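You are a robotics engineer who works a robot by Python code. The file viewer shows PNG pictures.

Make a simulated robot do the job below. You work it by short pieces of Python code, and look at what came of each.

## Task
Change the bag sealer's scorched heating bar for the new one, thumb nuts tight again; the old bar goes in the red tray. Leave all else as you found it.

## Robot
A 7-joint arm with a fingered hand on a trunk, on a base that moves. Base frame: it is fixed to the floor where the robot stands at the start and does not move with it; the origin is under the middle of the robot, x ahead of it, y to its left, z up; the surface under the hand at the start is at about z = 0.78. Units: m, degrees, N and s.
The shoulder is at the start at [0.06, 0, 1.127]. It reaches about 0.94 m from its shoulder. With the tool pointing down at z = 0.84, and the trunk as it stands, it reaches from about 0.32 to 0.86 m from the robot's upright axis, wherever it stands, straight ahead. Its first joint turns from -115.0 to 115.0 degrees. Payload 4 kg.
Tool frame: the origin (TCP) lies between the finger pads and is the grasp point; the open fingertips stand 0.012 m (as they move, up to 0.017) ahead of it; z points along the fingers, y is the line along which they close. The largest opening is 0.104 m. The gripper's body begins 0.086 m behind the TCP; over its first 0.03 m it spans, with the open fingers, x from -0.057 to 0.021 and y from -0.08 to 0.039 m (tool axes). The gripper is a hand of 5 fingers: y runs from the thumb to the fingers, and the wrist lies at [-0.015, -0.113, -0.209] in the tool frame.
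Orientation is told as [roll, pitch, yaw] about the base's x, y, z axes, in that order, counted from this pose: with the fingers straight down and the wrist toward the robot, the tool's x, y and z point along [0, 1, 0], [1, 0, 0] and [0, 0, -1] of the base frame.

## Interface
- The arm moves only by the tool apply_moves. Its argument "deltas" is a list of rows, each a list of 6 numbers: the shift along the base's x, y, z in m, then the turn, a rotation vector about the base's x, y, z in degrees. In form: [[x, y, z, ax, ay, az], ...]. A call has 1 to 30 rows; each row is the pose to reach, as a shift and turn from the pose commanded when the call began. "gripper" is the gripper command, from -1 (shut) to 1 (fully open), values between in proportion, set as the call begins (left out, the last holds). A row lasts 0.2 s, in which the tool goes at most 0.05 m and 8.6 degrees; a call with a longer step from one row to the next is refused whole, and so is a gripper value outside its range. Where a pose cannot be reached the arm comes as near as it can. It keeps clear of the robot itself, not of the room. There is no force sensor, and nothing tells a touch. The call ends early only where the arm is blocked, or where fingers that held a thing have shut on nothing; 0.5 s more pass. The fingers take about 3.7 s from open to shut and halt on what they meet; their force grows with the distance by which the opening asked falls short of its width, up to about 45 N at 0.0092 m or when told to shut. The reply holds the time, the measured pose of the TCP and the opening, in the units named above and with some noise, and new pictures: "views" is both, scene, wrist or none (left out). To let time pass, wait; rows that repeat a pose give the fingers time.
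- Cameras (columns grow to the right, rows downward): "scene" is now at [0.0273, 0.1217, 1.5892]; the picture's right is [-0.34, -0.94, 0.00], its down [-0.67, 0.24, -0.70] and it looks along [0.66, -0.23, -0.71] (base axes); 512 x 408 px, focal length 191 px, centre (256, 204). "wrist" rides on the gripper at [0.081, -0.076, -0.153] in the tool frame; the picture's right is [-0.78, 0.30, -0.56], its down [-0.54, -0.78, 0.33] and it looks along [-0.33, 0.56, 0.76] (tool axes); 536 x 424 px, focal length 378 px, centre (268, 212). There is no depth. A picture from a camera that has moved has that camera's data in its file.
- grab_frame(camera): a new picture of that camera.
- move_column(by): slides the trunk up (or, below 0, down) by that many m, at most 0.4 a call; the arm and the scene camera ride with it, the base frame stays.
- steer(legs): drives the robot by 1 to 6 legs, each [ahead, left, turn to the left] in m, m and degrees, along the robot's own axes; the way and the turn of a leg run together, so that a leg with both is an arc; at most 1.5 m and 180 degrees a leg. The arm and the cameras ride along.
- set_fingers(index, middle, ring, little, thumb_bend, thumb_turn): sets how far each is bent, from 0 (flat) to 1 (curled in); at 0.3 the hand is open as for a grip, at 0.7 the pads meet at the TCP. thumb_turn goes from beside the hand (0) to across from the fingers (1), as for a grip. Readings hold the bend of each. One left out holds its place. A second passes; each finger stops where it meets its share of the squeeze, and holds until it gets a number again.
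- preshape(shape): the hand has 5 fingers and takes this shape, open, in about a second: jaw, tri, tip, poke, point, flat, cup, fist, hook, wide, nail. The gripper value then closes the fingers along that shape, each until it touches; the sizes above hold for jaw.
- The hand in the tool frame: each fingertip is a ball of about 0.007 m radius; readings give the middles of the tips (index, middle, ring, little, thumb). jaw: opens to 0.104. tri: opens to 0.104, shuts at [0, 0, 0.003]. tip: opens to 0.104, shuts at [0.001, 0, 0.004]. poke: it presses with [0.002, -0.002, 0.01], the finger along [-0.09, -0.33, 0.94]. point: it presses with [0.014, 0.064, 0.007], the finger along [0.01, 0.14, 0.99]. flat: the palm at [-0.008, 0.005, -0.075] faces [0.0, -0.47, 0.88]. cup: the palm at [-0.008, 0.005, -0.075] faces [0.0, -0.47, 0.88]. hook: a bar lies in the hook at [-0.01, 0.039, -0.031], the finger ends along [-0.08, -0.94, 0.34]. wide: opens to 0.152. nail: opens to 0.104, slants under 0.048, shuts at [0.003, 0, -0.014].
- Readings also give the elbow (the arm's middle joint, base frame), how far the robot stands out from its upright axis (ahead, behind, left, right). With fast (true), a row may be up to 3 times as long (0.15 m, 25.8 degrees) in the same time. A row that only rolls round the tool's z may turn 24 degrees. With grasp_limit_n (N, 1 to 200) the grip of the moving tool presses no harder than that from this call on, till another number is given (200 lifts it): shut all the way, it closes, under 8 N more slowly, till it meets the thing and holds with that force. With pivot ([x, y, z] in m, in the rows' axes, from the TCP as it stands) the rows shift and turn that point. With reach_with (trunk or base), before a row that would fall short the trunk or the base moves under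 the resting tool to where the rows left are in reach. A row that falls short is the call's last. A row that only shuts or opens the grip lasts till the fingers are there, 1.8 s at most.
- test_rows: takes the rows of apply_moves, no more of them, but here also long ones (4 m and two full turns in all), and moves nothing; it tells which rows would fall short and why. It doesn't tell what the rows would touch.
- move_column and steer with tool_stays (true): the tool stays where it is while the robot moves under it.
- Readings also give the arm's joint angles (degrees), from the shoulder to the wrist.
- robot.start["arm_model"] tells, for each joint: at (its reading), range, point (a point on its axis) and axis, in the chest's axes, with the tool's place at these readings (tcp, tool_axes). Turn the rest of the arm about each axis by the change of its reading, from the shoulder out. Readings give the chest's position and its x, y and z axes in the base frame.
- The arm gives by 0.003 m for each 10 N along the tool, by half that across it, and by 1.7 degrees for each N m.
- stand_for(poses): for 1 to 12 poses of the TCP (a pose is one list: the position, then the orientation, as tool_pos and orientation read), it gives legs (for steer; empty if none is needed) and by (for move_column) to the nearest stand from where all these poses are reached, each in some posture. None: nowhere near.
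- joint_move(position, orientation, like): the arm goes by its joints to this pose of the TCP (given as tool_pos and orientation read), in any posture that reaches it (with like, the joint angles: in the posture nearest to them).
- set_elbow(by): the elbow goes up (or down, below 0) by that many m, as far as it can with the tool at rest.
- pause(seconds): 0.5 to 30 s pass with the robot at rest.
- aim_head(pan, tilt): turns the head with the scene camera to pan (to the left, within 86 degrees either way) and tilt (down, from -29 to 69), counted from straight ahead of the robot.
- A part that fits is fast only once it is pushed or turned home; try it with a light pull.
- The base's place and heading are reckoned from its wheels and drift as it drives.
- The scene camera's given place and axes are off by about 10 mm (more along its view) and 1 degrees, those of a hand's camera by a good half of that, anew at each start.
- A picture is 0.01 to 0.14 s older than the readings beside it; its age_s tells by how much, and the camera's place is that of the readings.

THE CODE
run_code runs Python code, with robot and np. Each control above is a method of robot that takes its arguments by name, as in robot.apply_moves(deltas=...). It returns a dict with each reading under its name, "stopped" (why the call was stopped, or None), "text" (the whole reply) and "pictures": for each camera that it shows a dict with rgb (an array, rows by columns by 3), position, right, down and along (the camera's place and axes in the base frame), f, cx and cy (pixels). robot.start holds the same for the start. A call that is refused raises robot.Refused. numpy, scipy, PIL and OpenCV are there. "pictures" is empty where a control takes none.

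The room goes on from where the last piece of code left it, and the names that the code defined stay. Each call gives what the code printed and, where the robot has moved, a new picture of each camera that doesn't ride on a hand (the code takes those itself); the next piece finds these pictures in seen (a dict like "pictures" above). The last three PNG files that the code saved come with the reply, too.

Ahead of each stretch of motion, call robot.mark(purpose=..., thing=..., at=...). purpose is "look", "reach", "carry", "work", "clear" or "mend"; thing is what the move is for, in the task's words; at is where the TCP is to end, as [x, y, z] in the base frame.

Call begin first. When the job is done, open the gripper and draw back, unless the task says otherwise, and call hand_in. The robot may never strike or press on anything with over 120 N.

Request:
begin()

```text
The code runs in /workdir/runs/start0.
time: 0.0
tool_pos: [0.4512, -0.1634, 1.0252]
orientation: [0.1, 0.0, -0.1]
opening: 0.1037
shape: jaw
bend: [0.3, 0.3, 0.3, 0.3, 0.3, 0.97]
fingertips: [[0.0062, 0.0587, 0.0035], [-0.0116, 0.0589, 0.0026], [-0.0277, 0.0589, -0.0001], [-0.0433, 0.0572, -0.0183], [-0.0004, -0.0592, 0.0014]]
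joint angles: [94.4, 30.1, 74.4, 120.6, -34.4, 19.2, -1.6]
elbow: [0.0454, -0.1766, 1.429]
trunk travel left (down, up): [-0.707, 0.283]
robot x, y, heading: [-0.0026, 0.0004, -0.0]
stands out: [0.527, 0.276, 0.276, 0.276]
chest position: [0.0005, -0.0015, 1.1265]
chest axes: [[1.0, 0.0, -0.0006], [0.0, 1.0, 0.0003], [0.0006, -0.0003, 1.0]]
head pan, tilt: [-19.6, 45.5]
at 0 s; pictures: scene
```

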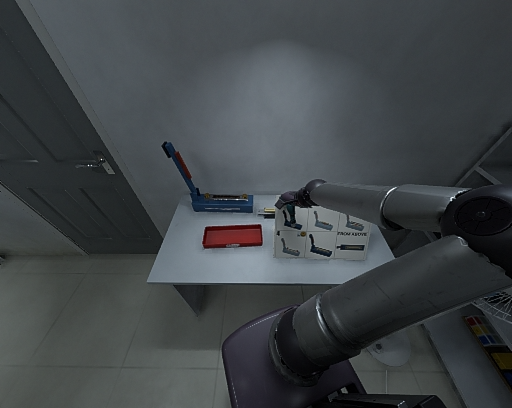

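```python
from PIL import Image
import cv2
print(robot.start.keys())
print(robot.start['arm_model'])
s=robot.grab_frame(camera='scene'); w=robot.grab_frame(camera='wrist')
print(s['text'])
S0=s['pictures']['scene']; W0=w['pictures']['wrist']
for p in (S0,W0): print({k:v for k,v in p.items() if k!='rgb'})
def save(p,name,box=None,k=2,gain=1.0):
    a=p['rgb'] if isinstance(p,dict) else p
    a=np.asarray(a)
    if box: a=a[box[1]:box[3],box[0]:box[2]]
    a=cv2.resize(a,None,fx=k,fy=k,interpolation=cv2.INTER_CUBIC)
    a=np.clip(a.astype(float)*gain,0,255).astype(np.uint8)
    Image.fromarray(a).save(name)
save(S0,'s.png',(140,130,400,300),5,1.4)
save(W0,'w.png',None,2)
```

```text
dict_keys(['stopped', 'text', 'time', 'tool_pos', 'orientation', 'opening', 'shape', 'bend', 'fingertips', 'joint angles', 'elbow', 'trunk travel left (down, up)', 'robot x, y, heading', 'stands out', 'chest position', 'chest axes', 'head pan, tilt', 'pictures', 'arm_model'])
{'at': [94.4, 30.06, 74.36, 120.59, -34.38, 19.18, -1.61], 'range': [[-112.0, 112.0], [-18.0, 155.0], [-147.0, 147.0], [2.0, 152.0], [-164.0, 164.0], [-115.0, 115.0], [-172.0, 172.0]], 'point': [[0.0593, 0.0003, -0.0998], [0.0593, 0.0003, 0.0002], [0.0552, -0.0521, 0.091], [0.0456, -0.1744, 0.3031], [0.1387, -0.1755, 0.2408], [0.3365, -0.1778, 0.1084], [0.3786, -0.1779, 0.0526]], 'axis': [[0.0006, -0.0003, -1.0], [0.9971, -0.0767, 0.0007], [-0.039, -0.4991, 0.8656], [0.3325, 0.8105, 0.4823], [0.831, -0.0099, -0.5562], [0.0225, 0.9996, 0.0158], [0.6022, -0.0009, -0.7983]], 'slides': [False, False, False, False, False, False, False], 'tcp': [0.4501, -0.1631, -0.1007], 'tool_axes': [[0.0, 1.0, -0.0011], [1.0, 0.0, 0.0005], [0.0005, -0.0011, -1.0]]}
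taken
{'position': array([0.0273, 0.1217, 1.5892]), 'right': array([-0.3352, -0.9421,  0.    ]), 'down': array([-0.6719,  0.2391, -0.701 ]), 'along': array([ 0.6604, -0.235 , -0.7132]), 'f': 191.3, 'cx': 256.0, 'cy': 204.0, 'age_s': 0.082}
{'position': array([ 0.3737, -0.0819,  1.1785]), 'right': array([ 0.2971, -0.775 ,  0.5578]), 'down': array([-0.7761, -0.5363, -0.3318]), 'along': array([ 0.5563, -0.3343, -0.7608]), 'f': 377.7, 'cx': 268.0, 'cy': 212.0, 'age_s': 0.074}
at 0 s; pictures: s.png, w.png
```

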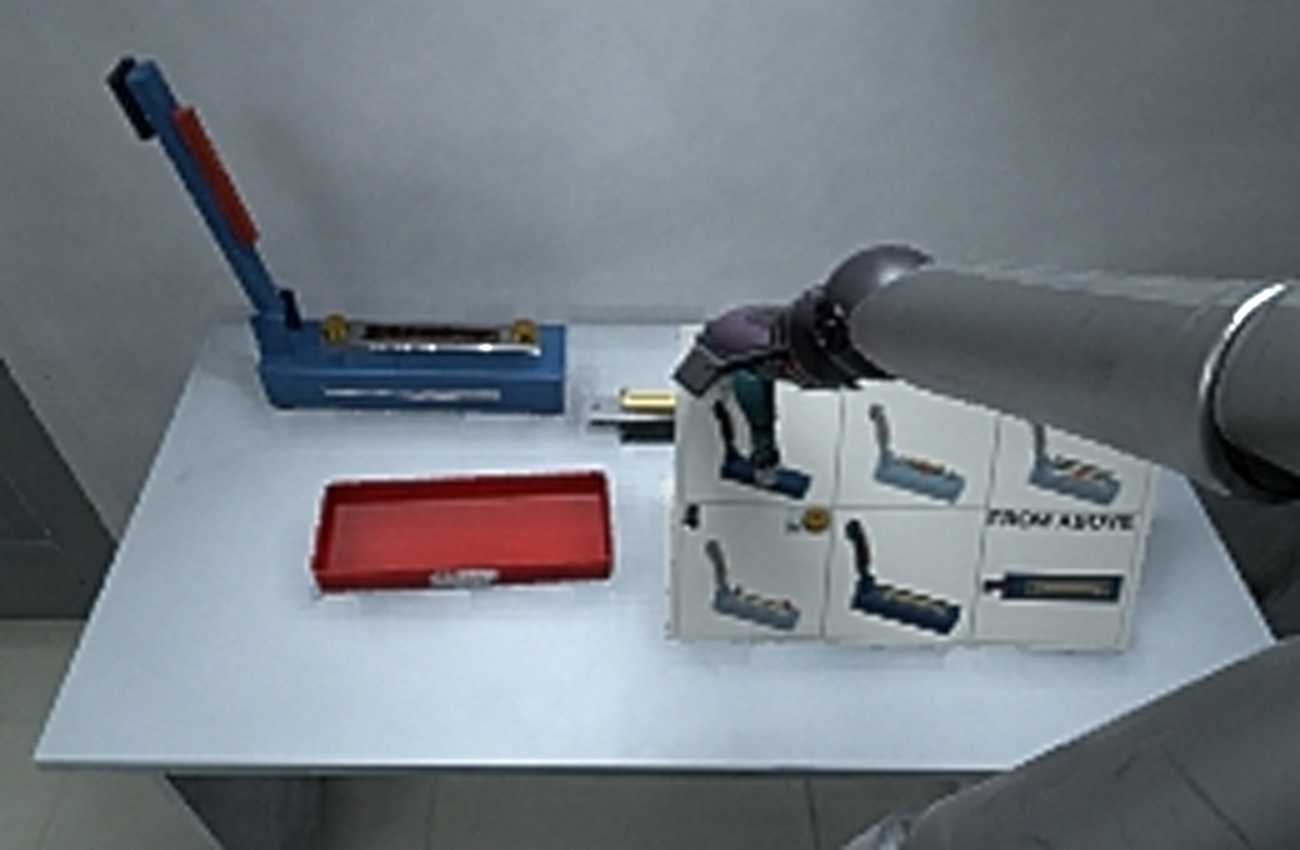

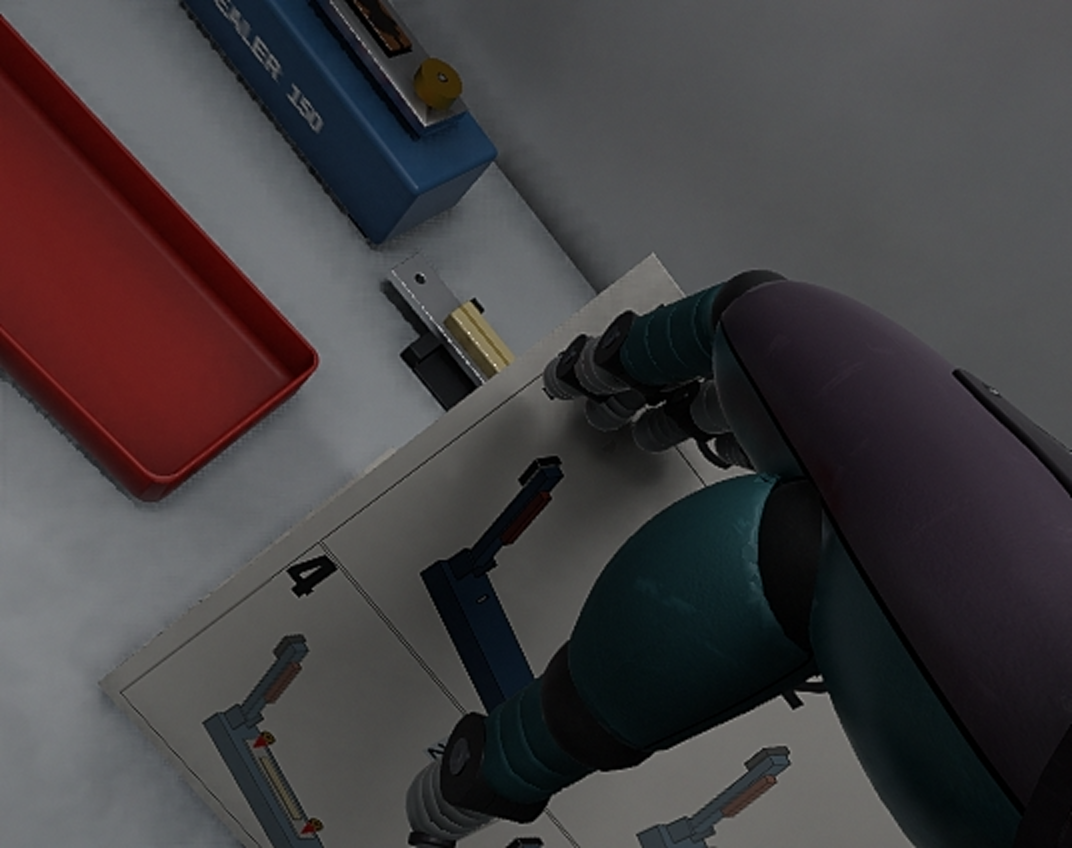

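```python
from scipy.spatial.transform import Rotation as Rot
np.set_printoptions(precision=4,suppress=True)
def ray(p,u,v):
    d=np.array(p['along'])+np.array(p['right'])*(u-p['cx'])/p['f']+np.array(p['down'])*(v-p['cy'])/p['f']
    return np.array(p['position']),d/np.linalg.norm(d)
def onz(p,u,v,z):
    o,d=ray(p,u,v); return o+d*(z-o[2])/d[2]
def tri(*obs):
    A=np.zeros((3,3));b=np.zeros(3);rs=[]
    for p,u,v in obs:
        o,d=ray(p,u,v);M=np.eye(3)-np.outer(d,d);A+=M;b+=M@o;rs.append((o,M))
    x=np.linalg.solve(A,b)
    return x,[round(float(np.linalg.norm(M@(x-o))),4) for o,M in rs]
def proj(p,X):
    d=np.array(X)-p['position'];z=d@p['along']
    return np.array([p['cx']+p['f']*(d@p['right'])/z,p['cy']+p['f']*(d@p['down'])/z])
def sp(u,v): return (S0,140+u/5,130+v/5)
def wp(u,v): return (W0,u/2,v/2)
for n,a,b in [('card BL',(668,637),(100,685)),('card TL',(680,326),(654,254)),('nutR',(524,328),(441,78)),('sealer FR bottom',(562,413),(375,245)),('sealer FR top',(564,372),(416,192)),('sealer BR top',(566,326),(496,155)),('tray BR',(607,472),(318,357)),('tray FR',(611,563),(157,482)),('hole',(597,407),(420,278))]:
    print(n,*tri(sp(*a),wp(*b)))
for n,a in [('table FL',(36,762)),('table BL',(214,325)),('card BR',(1128,648)),('sealer FL',(274,408)),('tray FL',(320,592))]:
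    print(n,onz(*sp(*a),0.78))
print('nutL',onz(*sp(336,326),0.86))
fr=[robot.grab_frame(camera='scene')['pictures']['scene']['rgb'].astype(float) for i in range(12)]
save(np.mean(fr,0).astype(np.uint8),'s.png',(250,180,390,270),9,1.4)
fr=[robot.grab_frame(camera='wrist')['pictures']['wrist']['rgb'].astype(float) for i in range(8)]
save(np.mean(fr,0).astype(np.uint8),'w.png',(130,0,330,220),5,1.8)
```

```text
card BL [ 0.4122 -0.103   0.7954] [0.0023, 0.0023]
card TL [ 0.5682 -0.1639  1.0283] [0.0017, 0.0017]
nutR [ 0.7751 -0.0785  0.8683] [0.0013, 0.0013]
sealer FR bottom [ 0.7169 -0.103   0.7774] [0.0032, 0.0032]
sealer FR top [ 0.7114 -0.1036  0.847 ] [0.0045, 0.0045]
sealer BR top [ 0.8047 -0.1368  0.8262] [0.0022, 0.0022]
tray BR [ 0.5858 -0.1064  0.8286] [0.0006, 0.0006]
tray FR [ 0.4941 -0.0766  0.8117] [0.001, 0.001]
hole [ 0.693  -0.1356  0.8027] [0.0015, 0.0015]
table FL [0.4929 0.4443 0.78  ]
table BL [1.0031 0.2576 0.78  ]
card BR [ 0.2683 -0.5007  0.78  ]
sealer FL [0.8364 0.2046 0.78  ]
tray FL [0.5775 0.1924 0.78  ]
nutL [0.8592 0.1156 0.86  ]
at 0 s; pictures: s.png, w.png
```

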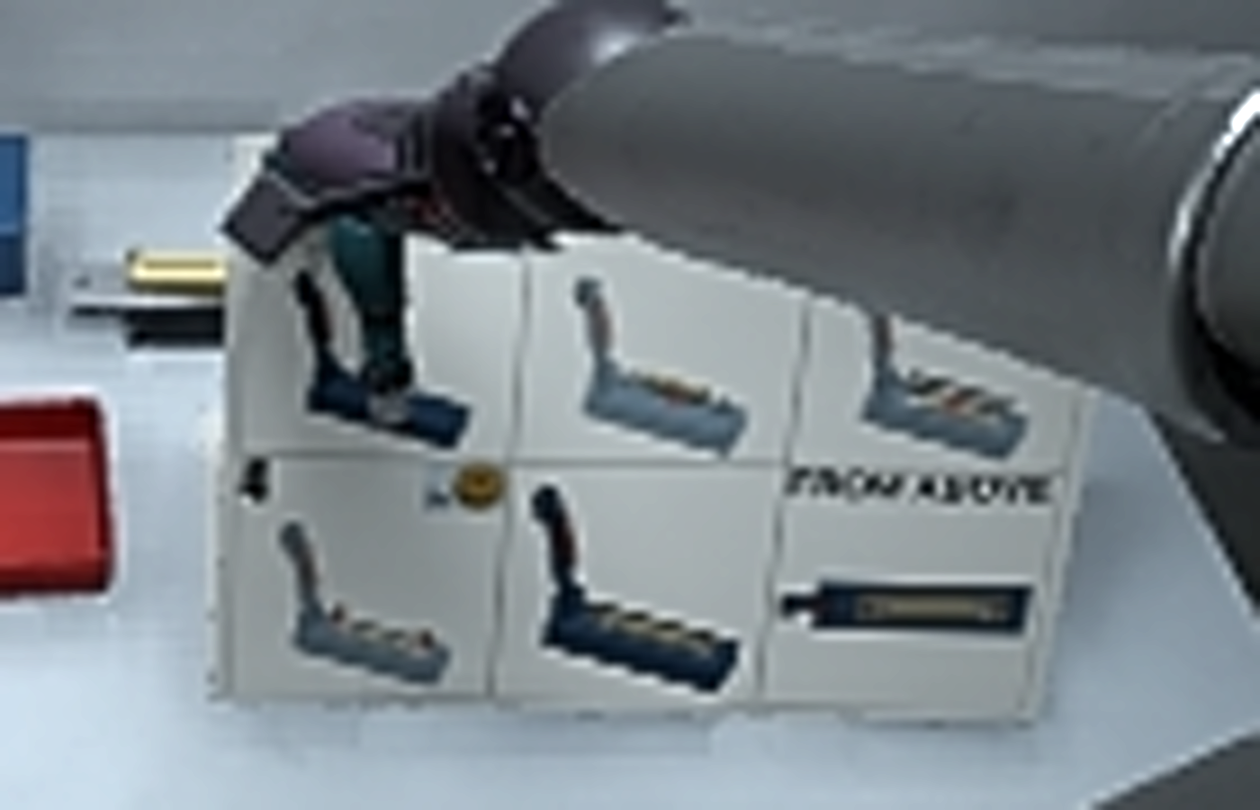

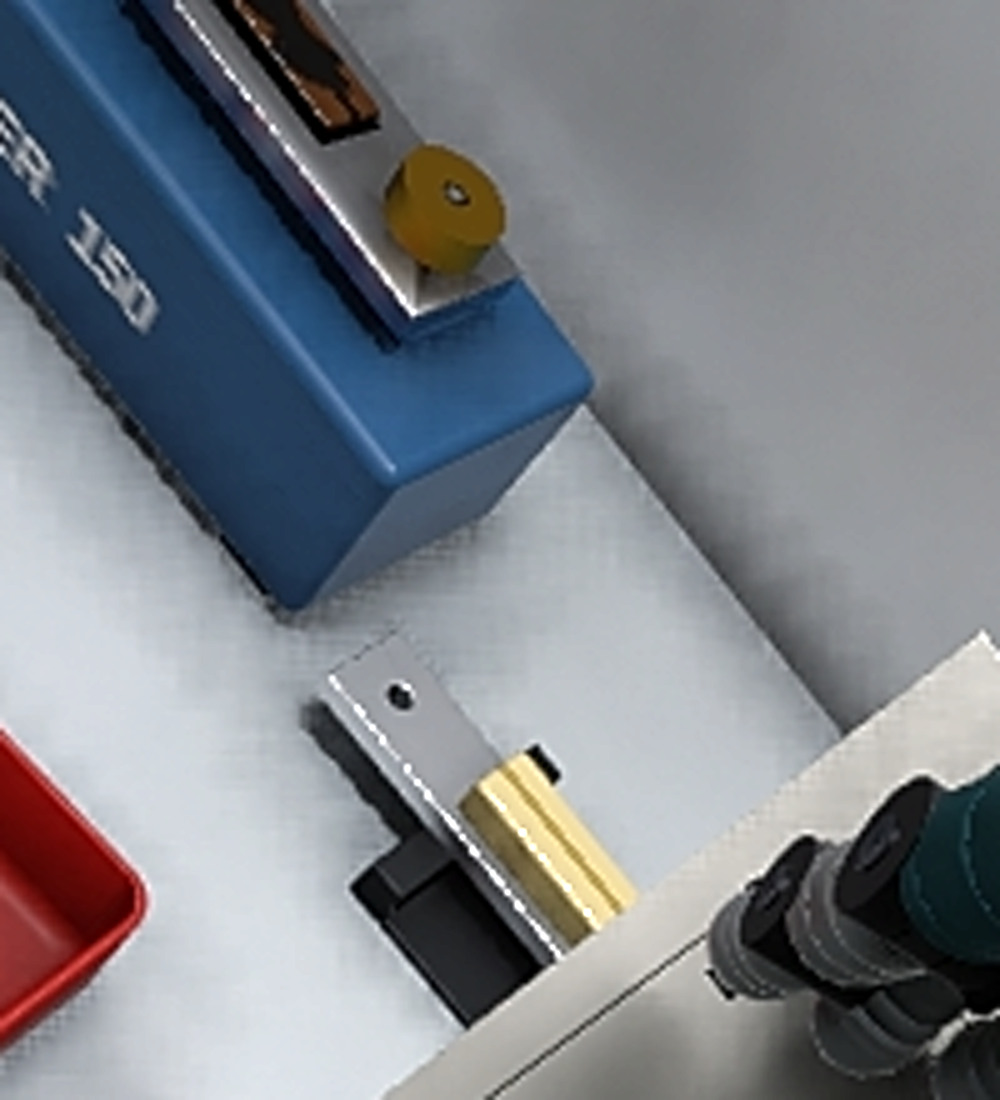

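```python
fr=[robot.grab_frame(camera='scene')['pictures']['scene']['rgb'].astype(float) for i in range(8)]
save(np.mean(fr,0).astype(np.uint8),'s.png',None,2.6,1.7)
a=onz(*sp(36,762),0.78);b=onz(*sp(1000,766),0.78);print(a,b,np.degrees(np.arctan2(*(a-b)[:2])))
TH=np.radians(-20)
RT=Rot.from_euler('z',TH).as_matrix()
def T(x): return RT.T@np.array(x)
def B(x): return RT@np.array(x)
print('front',T(a),T(b))
print('back',T(onz(*sp(214,325),0.78)),T(onz(*sp(670,326),0.78)),T(onz(*wp(595,293),0.78)))
print('wall floor',T(onz(S0,20,255,0)),T(onz(S0,80,254,0)),T(onz(S0,150,254,0)))
print('panel foot',T(onz(S0,197,315,0)))
def onu(p,u,v,U):
    o,d=ray(p,u,v);o=T(o);d=T(d);return o+d*(U-o[0])/d[0]
for n,q in [('lever top',(150,62)),('pad top',(190,110)),('pad bot',(256,240)),('lever bot',(280,305)),('bracket',(292,292)),('nutL',(336,326)),('nutR',(524,328))]:
    print(n,onu(*sp(*q),0.757))
for z in (0.85,0.9,0.95,1.0): print(z,onz(S0,224,345,z),onz(S0,290,306,z),onz(S0,232,405,z))
```

```text
[0.4929 0.4443 0.78  ] [ 0.2168 -0.3216  0.78  ] 19.822848615004578
front [0.3112 0.586  0.78  ] [ 0.3138 -0.228   0.78  ]
back [0.8545 0.5852 0.78  ] [0.8568 0.0182 0.78  ] [0.8469 0.0271 0.78  ]
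wall floor [0.8702 2.3082 0.    ] [0.8844 1.7612 0.    ] [0.8891 1.1125 0.    ]
panel foot [0.3883 0.5642 0.    ]
lever top [0.757  0.504  1.1829]
pad top [0.757  0.4826 1.1362]
pad bot [0.757  0.4584 0.9887]
lever bot [0.757  0.4537 0.9006]
bracket [0.757  0.4367 0.9193]
nutL [0.757  0.3987 0.87  ]
nutR [0.757  0.1911 0.8684]
0.85 [0.1603 0.1811 0.85  ] [ 0.1923 -0.0653  0.85  ] [0.0255 0.1902 0.85  ]
0.9 [0.1513 0.1771 0.9   ] [ 0.1811 -0.0526  0.9   ] [0.0256 0.1856 0.9   ]
0.95 [0.1423 0.1731 0.95  ] [ 0.1699 -0.04    0.95  ] [0.0257 0.181  0.95  ]
1.0 [0.1333 0.169  1.    ] [ 0.1588 -0.0273  1.    ] [0.0259 0.1763 1.    ]
at 0 s; pictures: s.png
```

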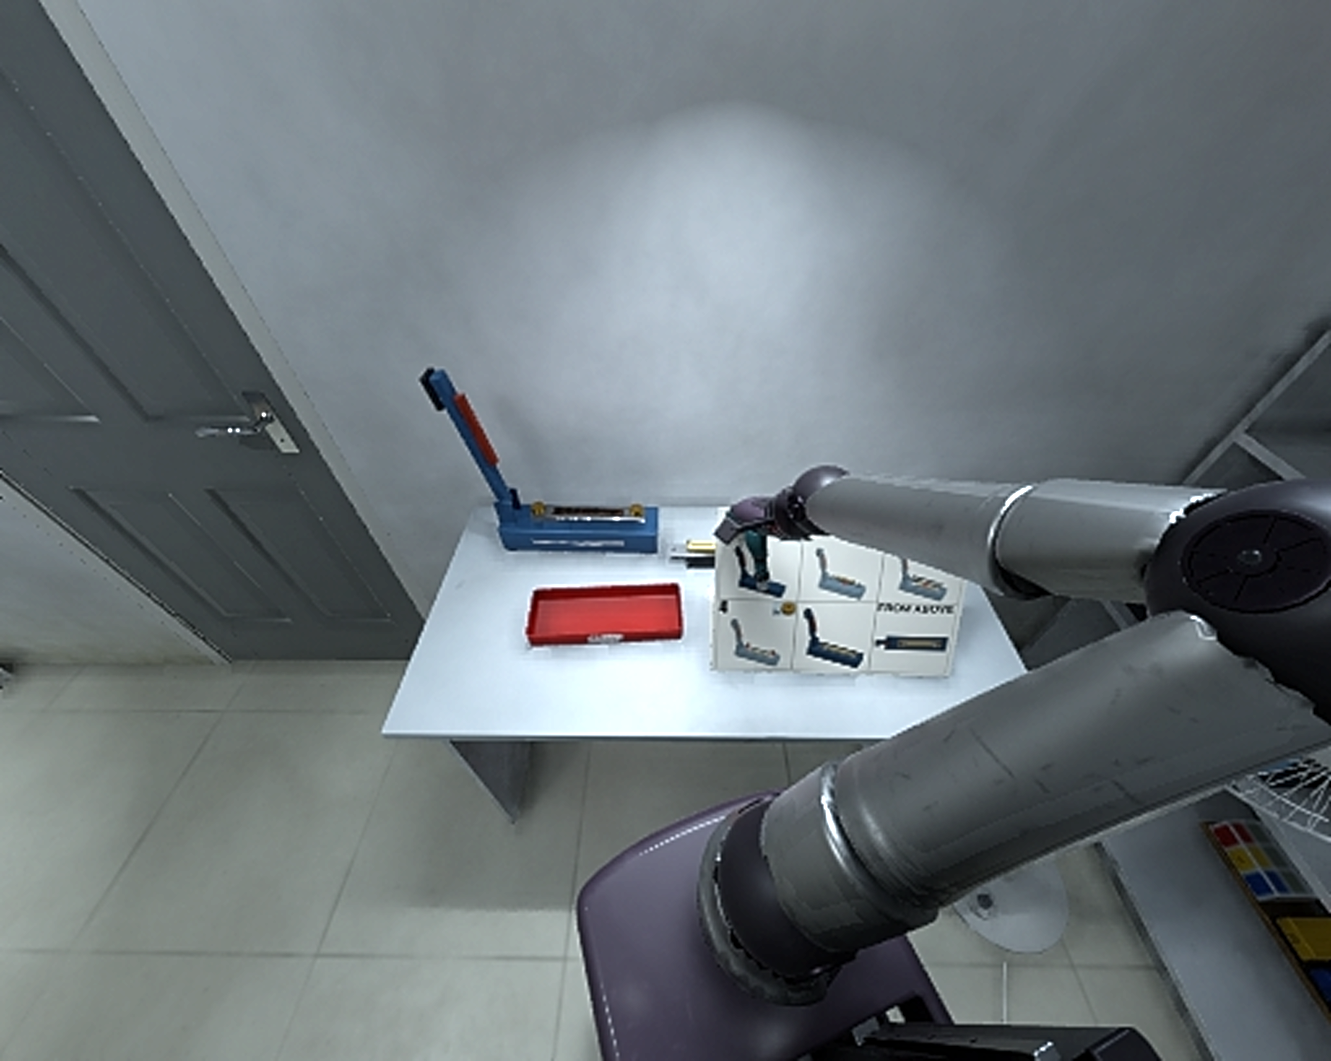

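```python
print(w.keys())
R0=np.array([[0,1,0],[1,0,0],[0,0,-1.]]).T
def Rof(o): return Rot.from_euler('xyz',o,degrees=True).as_matrix()@R0
p0=np.array(robot.start['tool_pos'])
for name,n,ys in [('R',(0.757-0.09,0.191-0.22,0.87),(0,-40,-75,-30,30,70,100)),('L',(0.757-0.09,0.399-0.22,0.87),(0,-30,30,70,100))]:
    rows=[list(np.array(n)-p0)+[0,0,y] for y in ys]
    print(name,robot.test_rows(deltas=rows)['text'])
ps=[robot.grab_frame(camera='wrist')['pictures']['wrist'] for i in range(5)]
for p in ps: print(p['position'],p['along'])
```

```text
dict_keys(['stopped', 'text', 'taken', 'pictures'])
R every row is in reach
fingertips at the last pose, as now bent (base frame): [[0.651, 0.027, 0.868], [0.667, 0.031, 0.867], [0.684, 0.034, 0.871], [0.699, 0.035, 0.89], [0.677, -0.087, 0.869]]
L every row is in reach
fingertips at the last pose, as now bent (base frame): [[0.651, 0.235, 0.868], [0.667, 0.239, 0.867], [0.684, 0.242, 0.871], [0.699, 0.243, 0.89], [0.677, 0.121, 0.869]]
[ 0.3737 -0.0819  1.1785] [ 0.5563 -0.3343 -0.7608]
[ 0.3737 -0.0819  1.1785] [ 0.5563 -0.3343 -0.7608]
[ 0.3737 -0.0819  1.1785] [ 0.5563 -0.3343 -0.7608]
[ 0.3737 -0.0819  1.1785] [ 0.5563 -0.3343 -0.7608]
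[ 0.3737 -0.0819  1.1785] [ 0.5563 -0.3343 -0.7608]
at 0 s; pictures: scene
```

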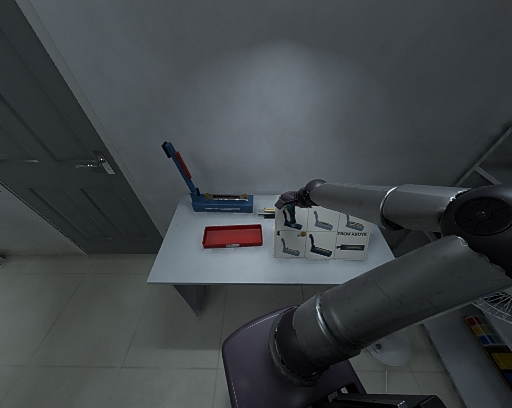

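```python
from scipy.spatial.transform import Slerp
LOG=[];PICS={'S0':S0,'W0':W0}
CP=np.array(robot.start['tool_pos']);CR=Rof([0,0,0])
def RTool(yaw=0,pitch=0,roll=0):
    # tool rotation in the table frame
    return Rot.from_euler('xyz',[roll,pitch,yaw],degrees=True).as_matrix()@R0
def cur(): return T(CP),RT.T@CR
def rep(r,full=False):
    LOG.append({k:v for k,v in r.items() if k!='pictures'})
    Rm=RT.T@Rof(r['orientation'])
    print('t',r['time'],'stopped',r['stopped'],'posT',T(r['tool_pos']),'rpyT',Rot.from_matrix(Rm@R0.T).as_euler('xyz',degrees=True).round(1),'open',r['opening'],'cmdT',T(CP))
    if full:
        print('  bend',r['bend'],'tips',r['fingertips']);print('  q',r['joint angles'],'elbowT',T(r['elbow']),'base',r['robot x, y, heading'],'chest',r['chest position'])
def send(poses,full=False,**kw):
    global CP,CR
    rows=[]
    for p,R in poses:
        rows.append([float(x) for x in list(B(p)-CP)+list(Rot.from_matrix(RT@R@CR.T).as_rotvec(degrees=True))])
    r=robot.apply_moves(deltas=rows,**kw)
    if r['stopped']:
        print(r['text']);CP=np.array(r['tool_pos']);CR=Rof(r['orientation'])
    else:
        CP=B(poses[-1][0]);CR=RT@poses[-1][1]
    rep(r,full);return r
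def seg(a,b,step=0.04,dstep=8.0):
    (p0,Ra),(p1,Rb)=a,b;p0=np.array(p0,float);p1=np.array(p1,float)
    rv=Rot.from_matrix(Rb@Ra.T).as_rotvec()
    n=int(max(1,np.ceil(np.linalg.norm(p1-p0)/step-1e-6),np.ceil(np.degrees(np.linalg.norm(rv))/dstep-1e-6)))
    return [(p0+(p1-p0)*k/n,Rot.from_rotvec(rv*k/n).as_matrix()@Ra) for k in range(1,n+1)]
def path(*wps,start=None):
    a=start or cur();out=[]
    for w_ in wps:
        p,R=w_[0],w_[1] if w_[1] is not None else a[1]
        out+=seg(a,(p,R),*w_[2:]);a=(np.array(p,float),R)
    return out
def snap(name,cam='wrist',n=6):
    ps=[robot.grab_frame(camera=cam)['pictures'][cam] for i in range(n)]
    p=dict(ps[-1]);p['rgb']=np.mean([q['rgb'].astype(float) for q in ps],0).round().astype(np.uint8)
    p['cmd']=cur();p['read']=LOG[-1] if LOG else None
    PICS[name]=p;return p
robot.mark(purpose='reach',thing='right thumb nut of the bag sealer',at=[0.775,-0.078,0.868])
r=send(path((T([0.47,0.08,1.04]),None)),full=True,gripper=0.0)
save(snap('W1'),'w.png',None,2,1.5)
save(snap('S1','scene',12),'s.png',(250,180,390,270),9,1.4)
```

```text
t 2.8 stopped None posT [0.4138 0.235  1.0402] rpyT [ 0.   0.1 19.9] open 0.0515 cmdT [0.4143 0.2359 1.04  ]
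  bend [0.5, 0.5, 0.5, 0.5, 0.5, 1.0] tips [[0.0059, 0.0329, 0.0038], [-0.0111, 0.0329, 0.0047], [-0.0269, 0.0336, 0.0], [-0.0411, 0.0353, -0.0121], [0.0001, -0.0338, 0.0025]]
  q [33.4, 8.3, 48.6, 124.4, -47.3, 19.2, 53.8] elbowT [0.1079 0.0094 1.4729] base [-0.0026, 0.0004, -0.0] chest [0.0005, 0.0016, 1.1271]
at 3 s; pictures: scene, w.png, s.png
```

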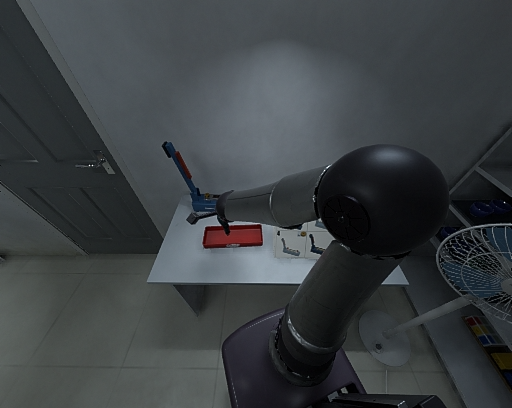

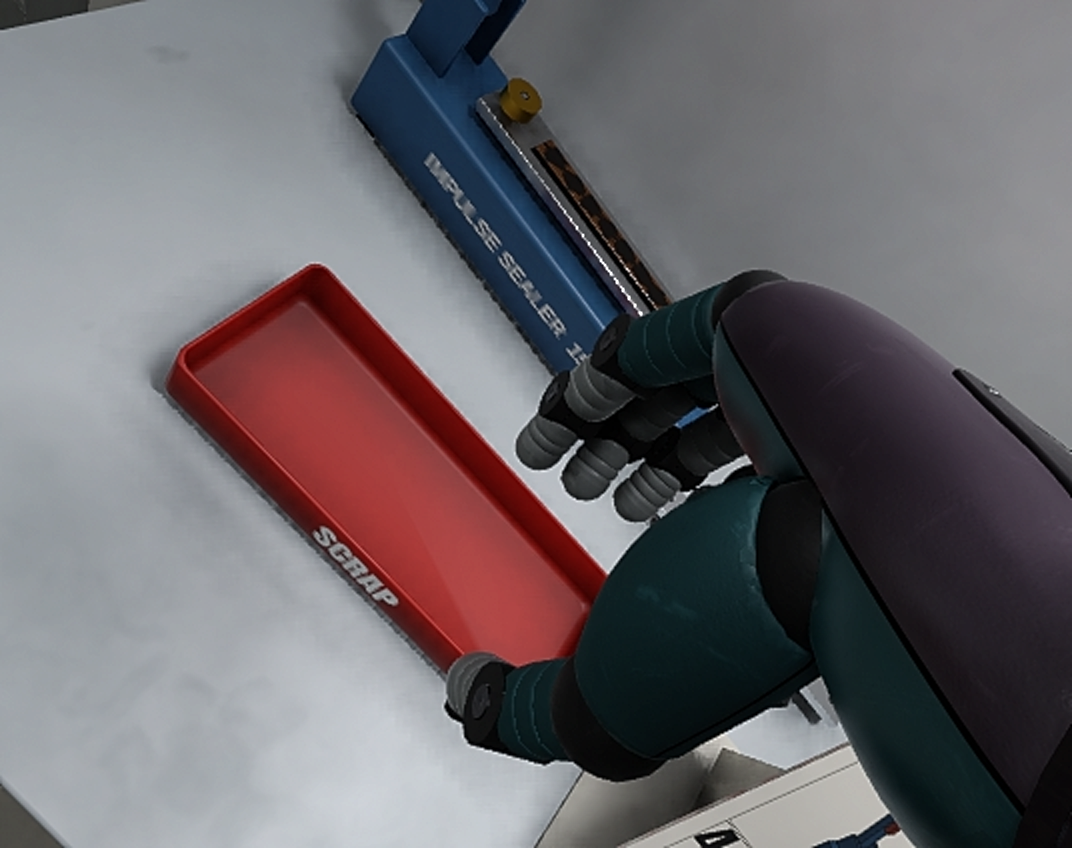

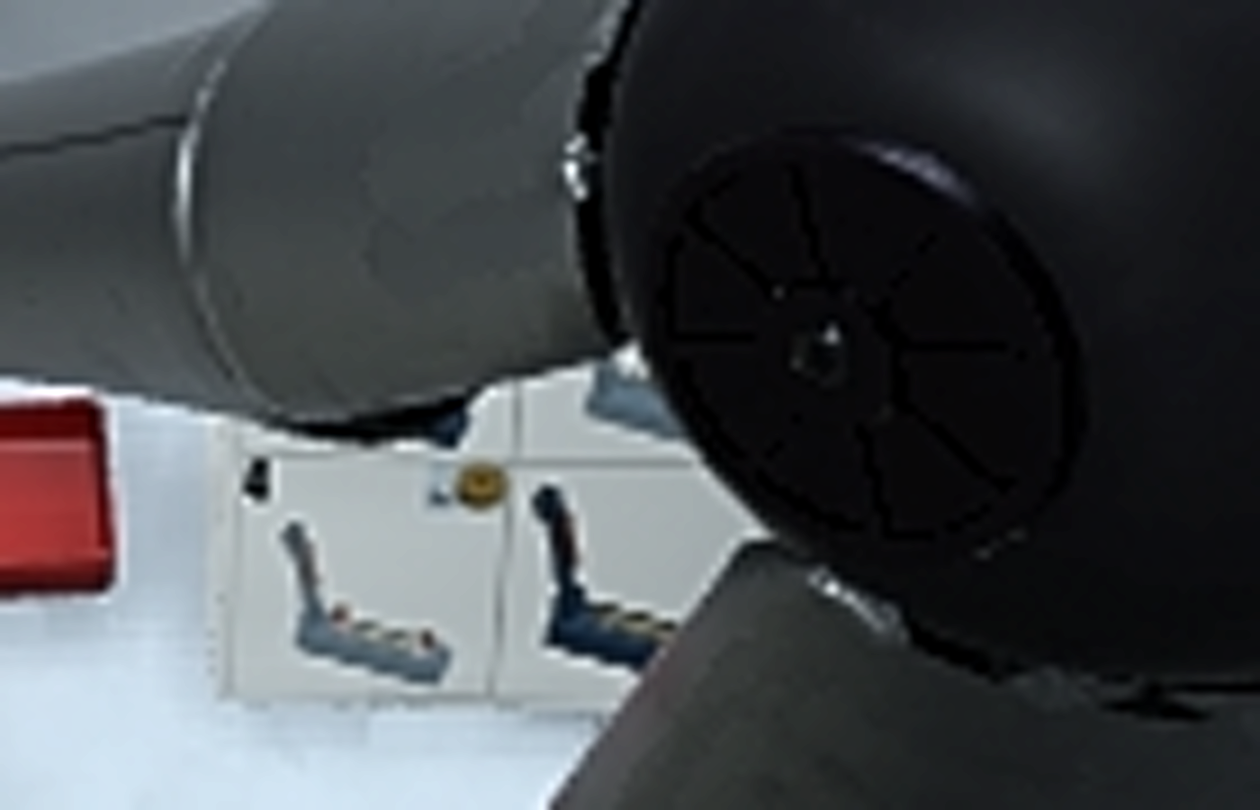

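```python
b0=r['robot x, y, heading']
r=robot.steer(legs=[[0.127,0.202,-20]])
print(r['text'])
CP=np.array(r['tool_pos']);CR=Rof([0,0,r['robot x, y, heading'][2]])
rep(r,True)
save(snap('W2'),'w.png',None,2,1.5)
save(snap('S2','scene',12),'s.png',(160,130,460,300),4,1.4)
```

```text
time: 4.8
tool_pos: [0.6243, 0.0837, 1.0392]
orientation: [-0.2, 0.1, -20.4]
opening: 0.0515
shape: jaw
bend: [0.5, 0.5, 0.5, 0.5, 0.5, 1.0]
fingertips: [[0.0059, 0.0329, 0.0038], [-0.0111, 0.0329, 0.0047], [-0.0269, 0.0336, 0.0], [-0.0411, 0.0353, -0.0121], [0.0001, -0.0338, 0.0025]]
joint angles: [33.4, 8.3, 48.7, 124.4, -47.2, 19.1, 53.8]
elbow: [0.2409, 0.1109, 1.4731]
trunk travel left (down, up): [-0.707, 0.283]
robot x, y, heading: [0.1631, 0.1716, -20.5]
stands out: [0.536, 0.276, 0.276, 0.276]
chest position: [0.1575, 0.1716, 1.1268]
chest axes: [[0.9372, -0.3487, -0.001], [0.3487, 0.9372, -0.0008], [0.0012, 0.0004, 1.0]]
head pan, tilt: [-19.6, 45.5]
t 4.8 stopped None posT [0.558  0.2922 1.0392] rpyT [-0.2  0.1 -0.4] open 0.0515 cmdT [0.558  0.2922 1.0392]
  bend [0.5, 0.5, 0.5, 0.5, 0.5, 1.0] tips [[0.0059, 0.0329, 0.0038], [-0.0111, 0.0329, 0.0047], [-0.0269, 0.0336, 0.0], [-0.0411, 0.0353, -0.0121], [0.0001, -0.0338, 0.0025]]
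  q [33.4, 8.3, 48.7, 124.4, -47.2, 19.1, 53.8] elbowT [0.1884 0.1866 1.4731] base [0.1631, 0.1716, -20.5] chest [0.1575, 0.1716, 1.1268]
at 5 s; pictures: scene, w.png, s.png
```

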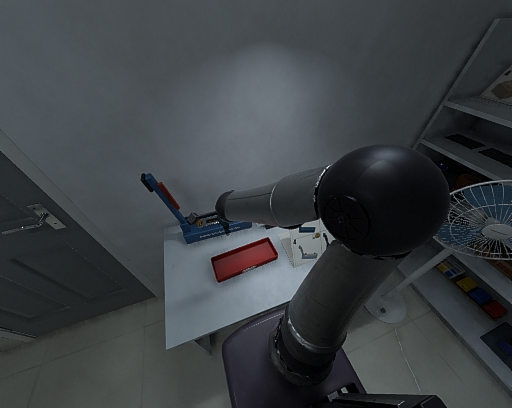

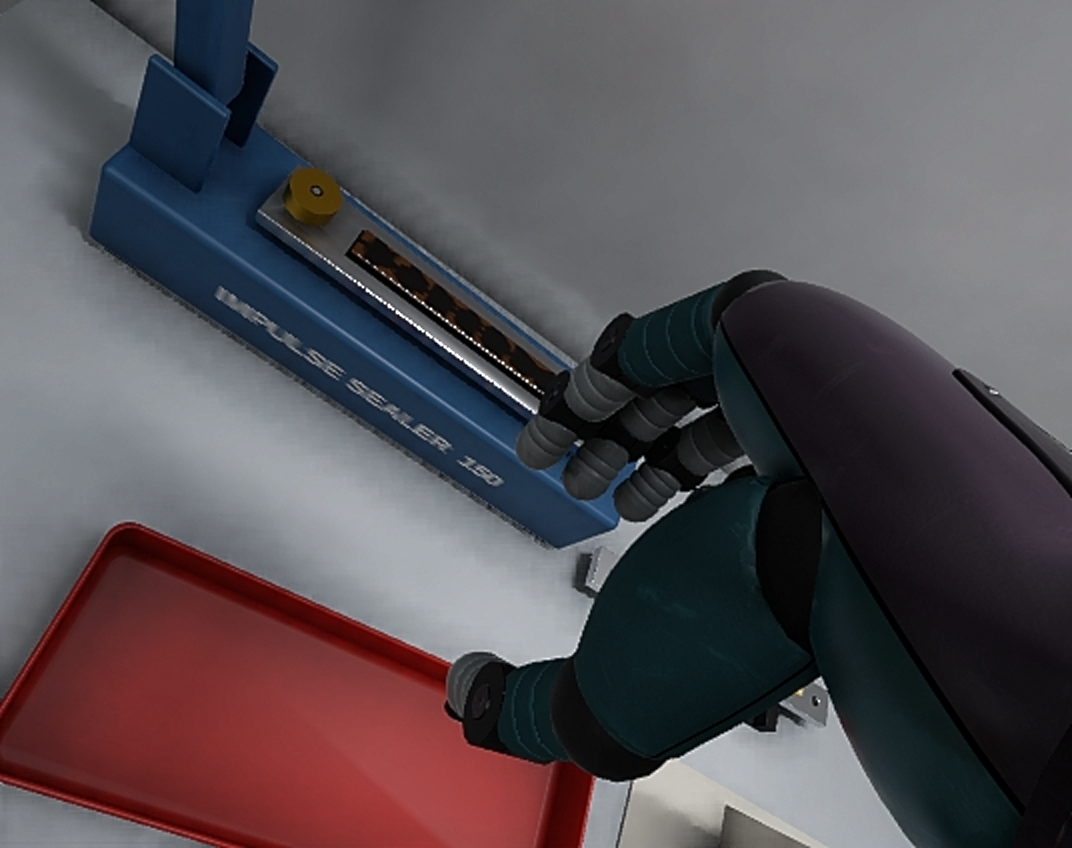

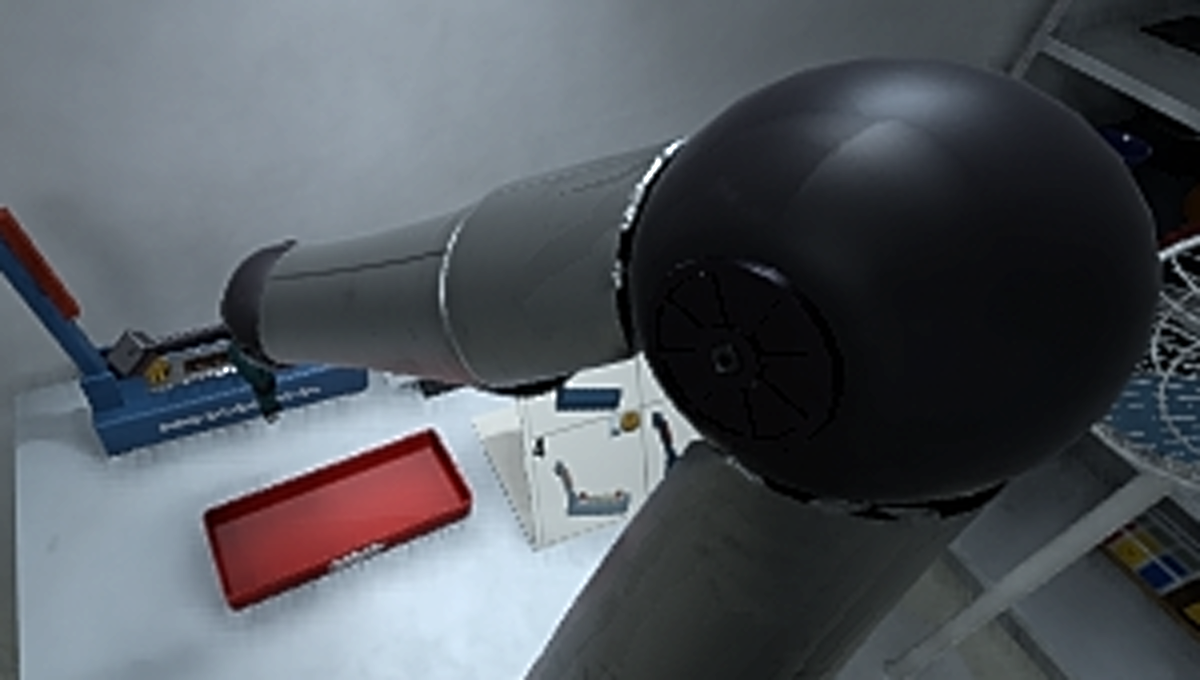

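```python
W1=PICS['W1'];W2=PICS['W2']
def o2(p,u,v): return (p,u/2,v/2)
for n,obs in [('nutL',[(W1,525,96),(W2,317,190)]),('bracket FR bot',[(W1,441,76),(W2,199,191)]),('bracket FR top',[(W1,489,13),(W2,229,112)]),('body FL top',[(W1,386,40),(W2,105,166)]),('body FL bot',[(W1,351,104),(W2,89,235)]),('plate FL',[(W1,479,98),(W2,257,211)]),('win FL',[(W1,530,149),(W2,345,255)]),('body FR bot',[(W0,375,245),(W2,557,548)]),('tray BL',[(W1,318,264),(W2,124,523)])]:
    x,e=tri(*[o2(*o) for o in obs]);print(n,T(x),e)
from PIL import ImageDraw
def view(p,name,box,k=6,gain=1.8,pts=(),circ=(),lines=(),tick=10,gamma=1.0):
    a=np.asarray(p['rgb'])[box[1]:box[3],box[0]:box[2]]
    a=cv2.resize(a,None,fx=k,fy=k,interpolation=cv2.INTER_CUBIC)
    im=Image.fromarray(np.clip(255*(a/255.)**gamma*gain,0,255).astype(np.uint8));d=ImageDraw.Draw(im)
    f=lambda q:((q[0]-box[0])*k,(q[1]-box[1])*k)
    for x in range(-(-box[0]//tick)*tick,box[2],tick):
        X=(x-box[0])*k;d.line([(X,0),(X,8)],fill='yellow');d.text((X+2,8),str(x),fill='yellow')
    for y in range(-(-box[1]//tick)*tick,box[3],tick):
        Y=(y-box[1])*k;d.line([(0,Y),(8,Y)],fill='yellow');d.text((10,Y-4),str(y),fill='yellow')
    for q in pts:
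        X,Y=f(q);d.line([(X-5,Y),(X+5,Y)],fill='red');d.line([(X,Y-5),(X,Y+5)],fill='red')
    for q,rr in circ:
        X,Y=f(q);d.ellipse([X-rr*k,Y-rr*k,X+rr*k,Y+rr*k],outline='lime')
    for L in lines: d.line([f(q) for q in L],fill='cyan')
    if name: im.save(name)
    return im
Rt=Rof(r['orientation']);pt=np.array(r['tool_pos'])
Rc=np.array([W2['right'],W2['down'],W2['along']]).T
print(Rt.T@(W2['position']-pt),Rt.T@Rc)
cs=[]
for t in r['fingertips']:
    X=pt+Rt@np.array(t);cs.append((proj(W2,X),0.007*W2['f']/((X-W2['position'])@W2['along'])))
print(cs)
view(W2,'w.png',(200,170,360,400),5,2.2,circ=cs)
view(W2,'w2.png',(60,10,220,150),7,2.2)
```

```text
nutL [0.7508 0.394  0.8798] [0.0027, 0.0027]
bracket FR bot [0.7296 0.4394 0.8513] [0.0032, 0.0032]
bracket FR top [0.7351 0.4399 0.9065] [0.0021, 0.0021]
body FL top [0.716  0.4778 0.8442] [0.0029, 0.0029]
body FL bot [0.7166 0.4781 0.7798] [0.0022, 0.0022]
plate FL [0.7301 0.4112 0.8646] [0.0026, 0.0026]
win FL [0.7367 0.3655 0.8674] [0.0028, 0.0028]
body FR bot [0.7017 0.1452 0.7838] [0.0017, 0.0017]
tray BL [0.5796 0.3806 0.8165] [0.0034, 0.0034]
[ 0.0789 -0.076  -0.153 ] [[-0.777  -0.5351 -0.3316]
 [ 0.297  -0.7761  0.5564]
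 [-0.5551  0.3338  0.762 ]]
[(array([271.7651, 224.772 ]), np.float64(12.93879980310489)), (array([294.4388, 241.237 ]), np.float64(12.550404522236285)), (array([320.9849, 252.2173]), np.float64(12.429569358596437)), (array([354.8552, 256.9477]), np.float64(12.641439668197368)), (array([239.8276, 349.7854]), np.float64(15.722320176749884))]
at 5 s; pictures: w.png, w2.png
```

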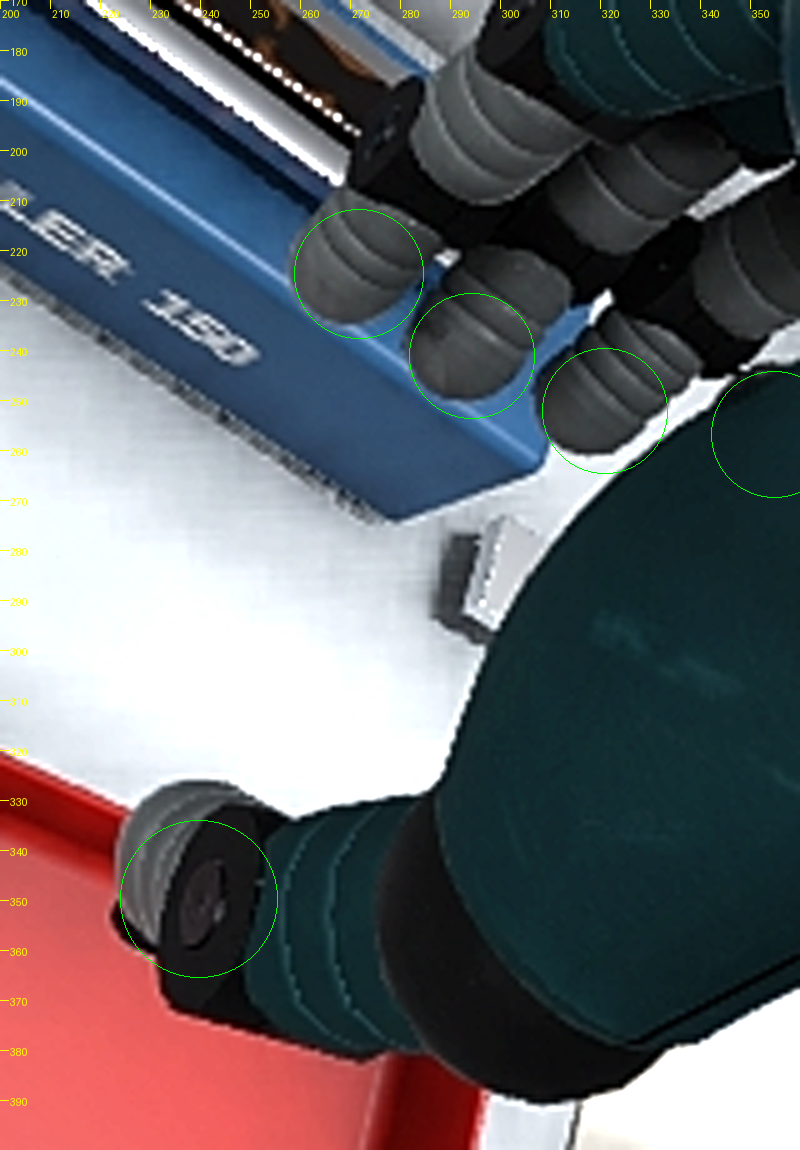

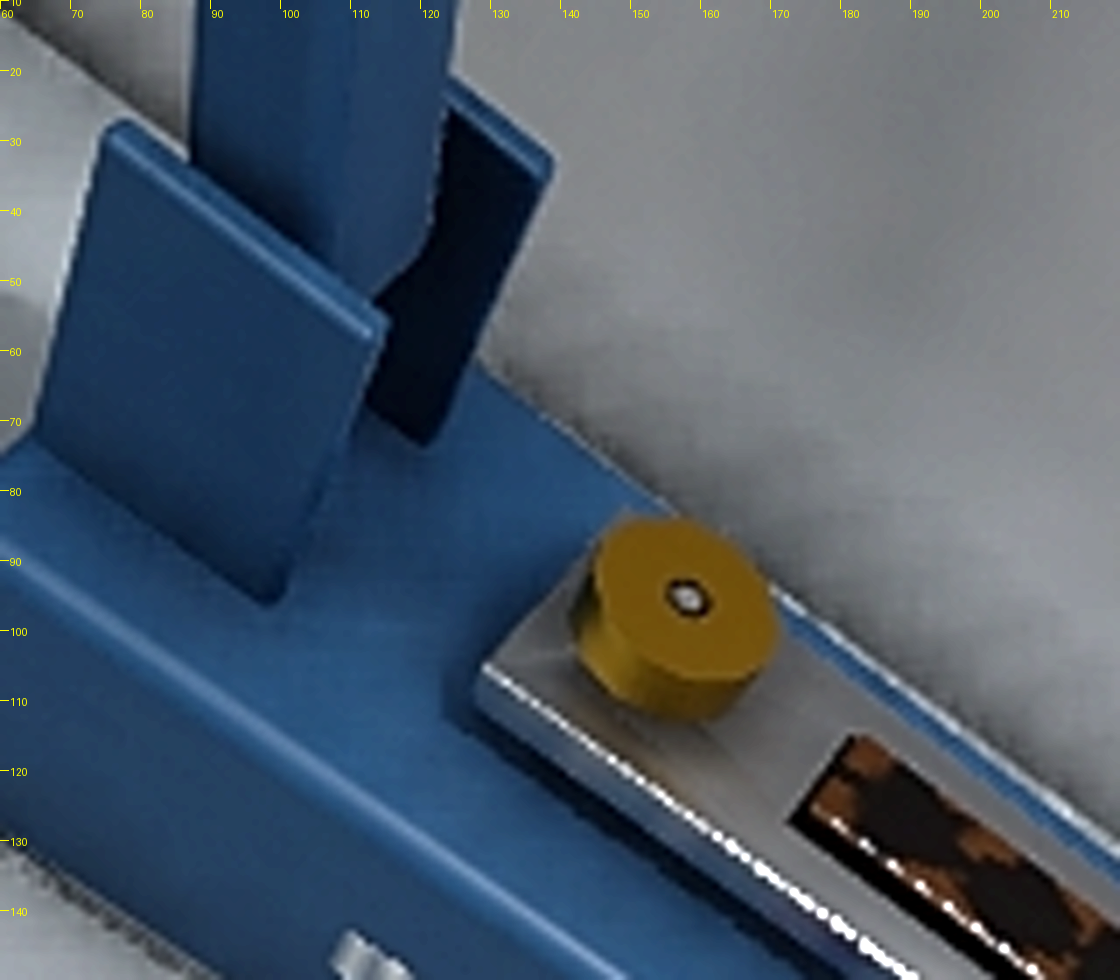

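```python
robot.mark(purpose='reach',thing='right thumb nut',at=list(B([0.748,0.187,0.879])))
r=robot.preshape(shape='tri');rep(r,True)
r=send(path(([0.67,0.21,0.985],RTool(-30))),full=True,gripper=-0.15)
save(snap('W3'),'w.png',None,2,1.5)
r=send(path(([0.745,0.187,0.93],RTool(-70))),full=True)
save(snap('W4'),'w2.png',None,2,1.5)
```

```text
t 5.8 stopped None posT [0.558  0.292  1.0394] rpyT [-0.2  0.1 -0.4] open 0.0996 cmdT [0.558  0.2922 1.0392]
  bend [0.31, 0.31, 0.94, 0.93, 0.32, 0.99] tips [[0.0094, 0.0577, 0.003], [-0.0079, 0.0573, 0.0041], [-0.0248, -0.0066, -0.053], [-0.037, -0.0097, -0.0562], [0.0, -0.0591, 0.0022]]
  q [33.5, 8.3, 48.7, 124.5, -47.2, 19.1, 53.8] elbowT [0.1884 0.1866 1.4731] base [0.1634, 0.1719, -20.5] chest [0.1576, 0.1718, 1.1268]
t 7.2 stopped None posT [0.6713 0.2092 0.9866] rpyT [  0.2  -0.1 -29.9] open 0.0386 cmdT [0.67  0.21  0.985]
  bend [0.57, 0.56, 0.95, 0.97, 0.57, 1.0] tips [[0.0081, 0.0241, 0.0038], [-0.0087, 0.0258, 0.0028], [-0.0251, -0.0065, -0.057], [-0.0366, -0.0087, -0.0636], [0.0001, -0.0232, 0.0023]]
  q [17.3, 30.5, 28.5, 105.9, -72.5, 34.8, 91.8] elbowT [0.3175 0.1619 1.4297] base [0.1634, 0.1718, -20.5] chest [0.158, 0.1714, 1.1264]
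t 8.9 stopped None posT [0.7447 0.1866 0.9314] rpyT [ -0.1  -0.1 -69.9] open 0.0429 cmdT [0.745 0.187 0.93 ]
  bend [0.53, 0.53, 0.95, 0.96, 0.54, 1.0] tips [[0.0083, 0.0289, 0.0045], [-0.0075, 0.0287, 0.0041], [-0.0251, -0.0066, -0.0553], [-0.0359, -0.0083, -0.0622], [-0.0013, -0.03, 0.0035]]
  q [4.9, 51.8, 21.1, 77.4, -63.2, 62.4, 113.4] elbowT [0.4245 0.1894 1.3444] base [0.1634, 0.1718, -20.5] chest [0.1596, 0.1718, 1.1283]
at 9 s; pictures: scene, w.png, w2.png
```

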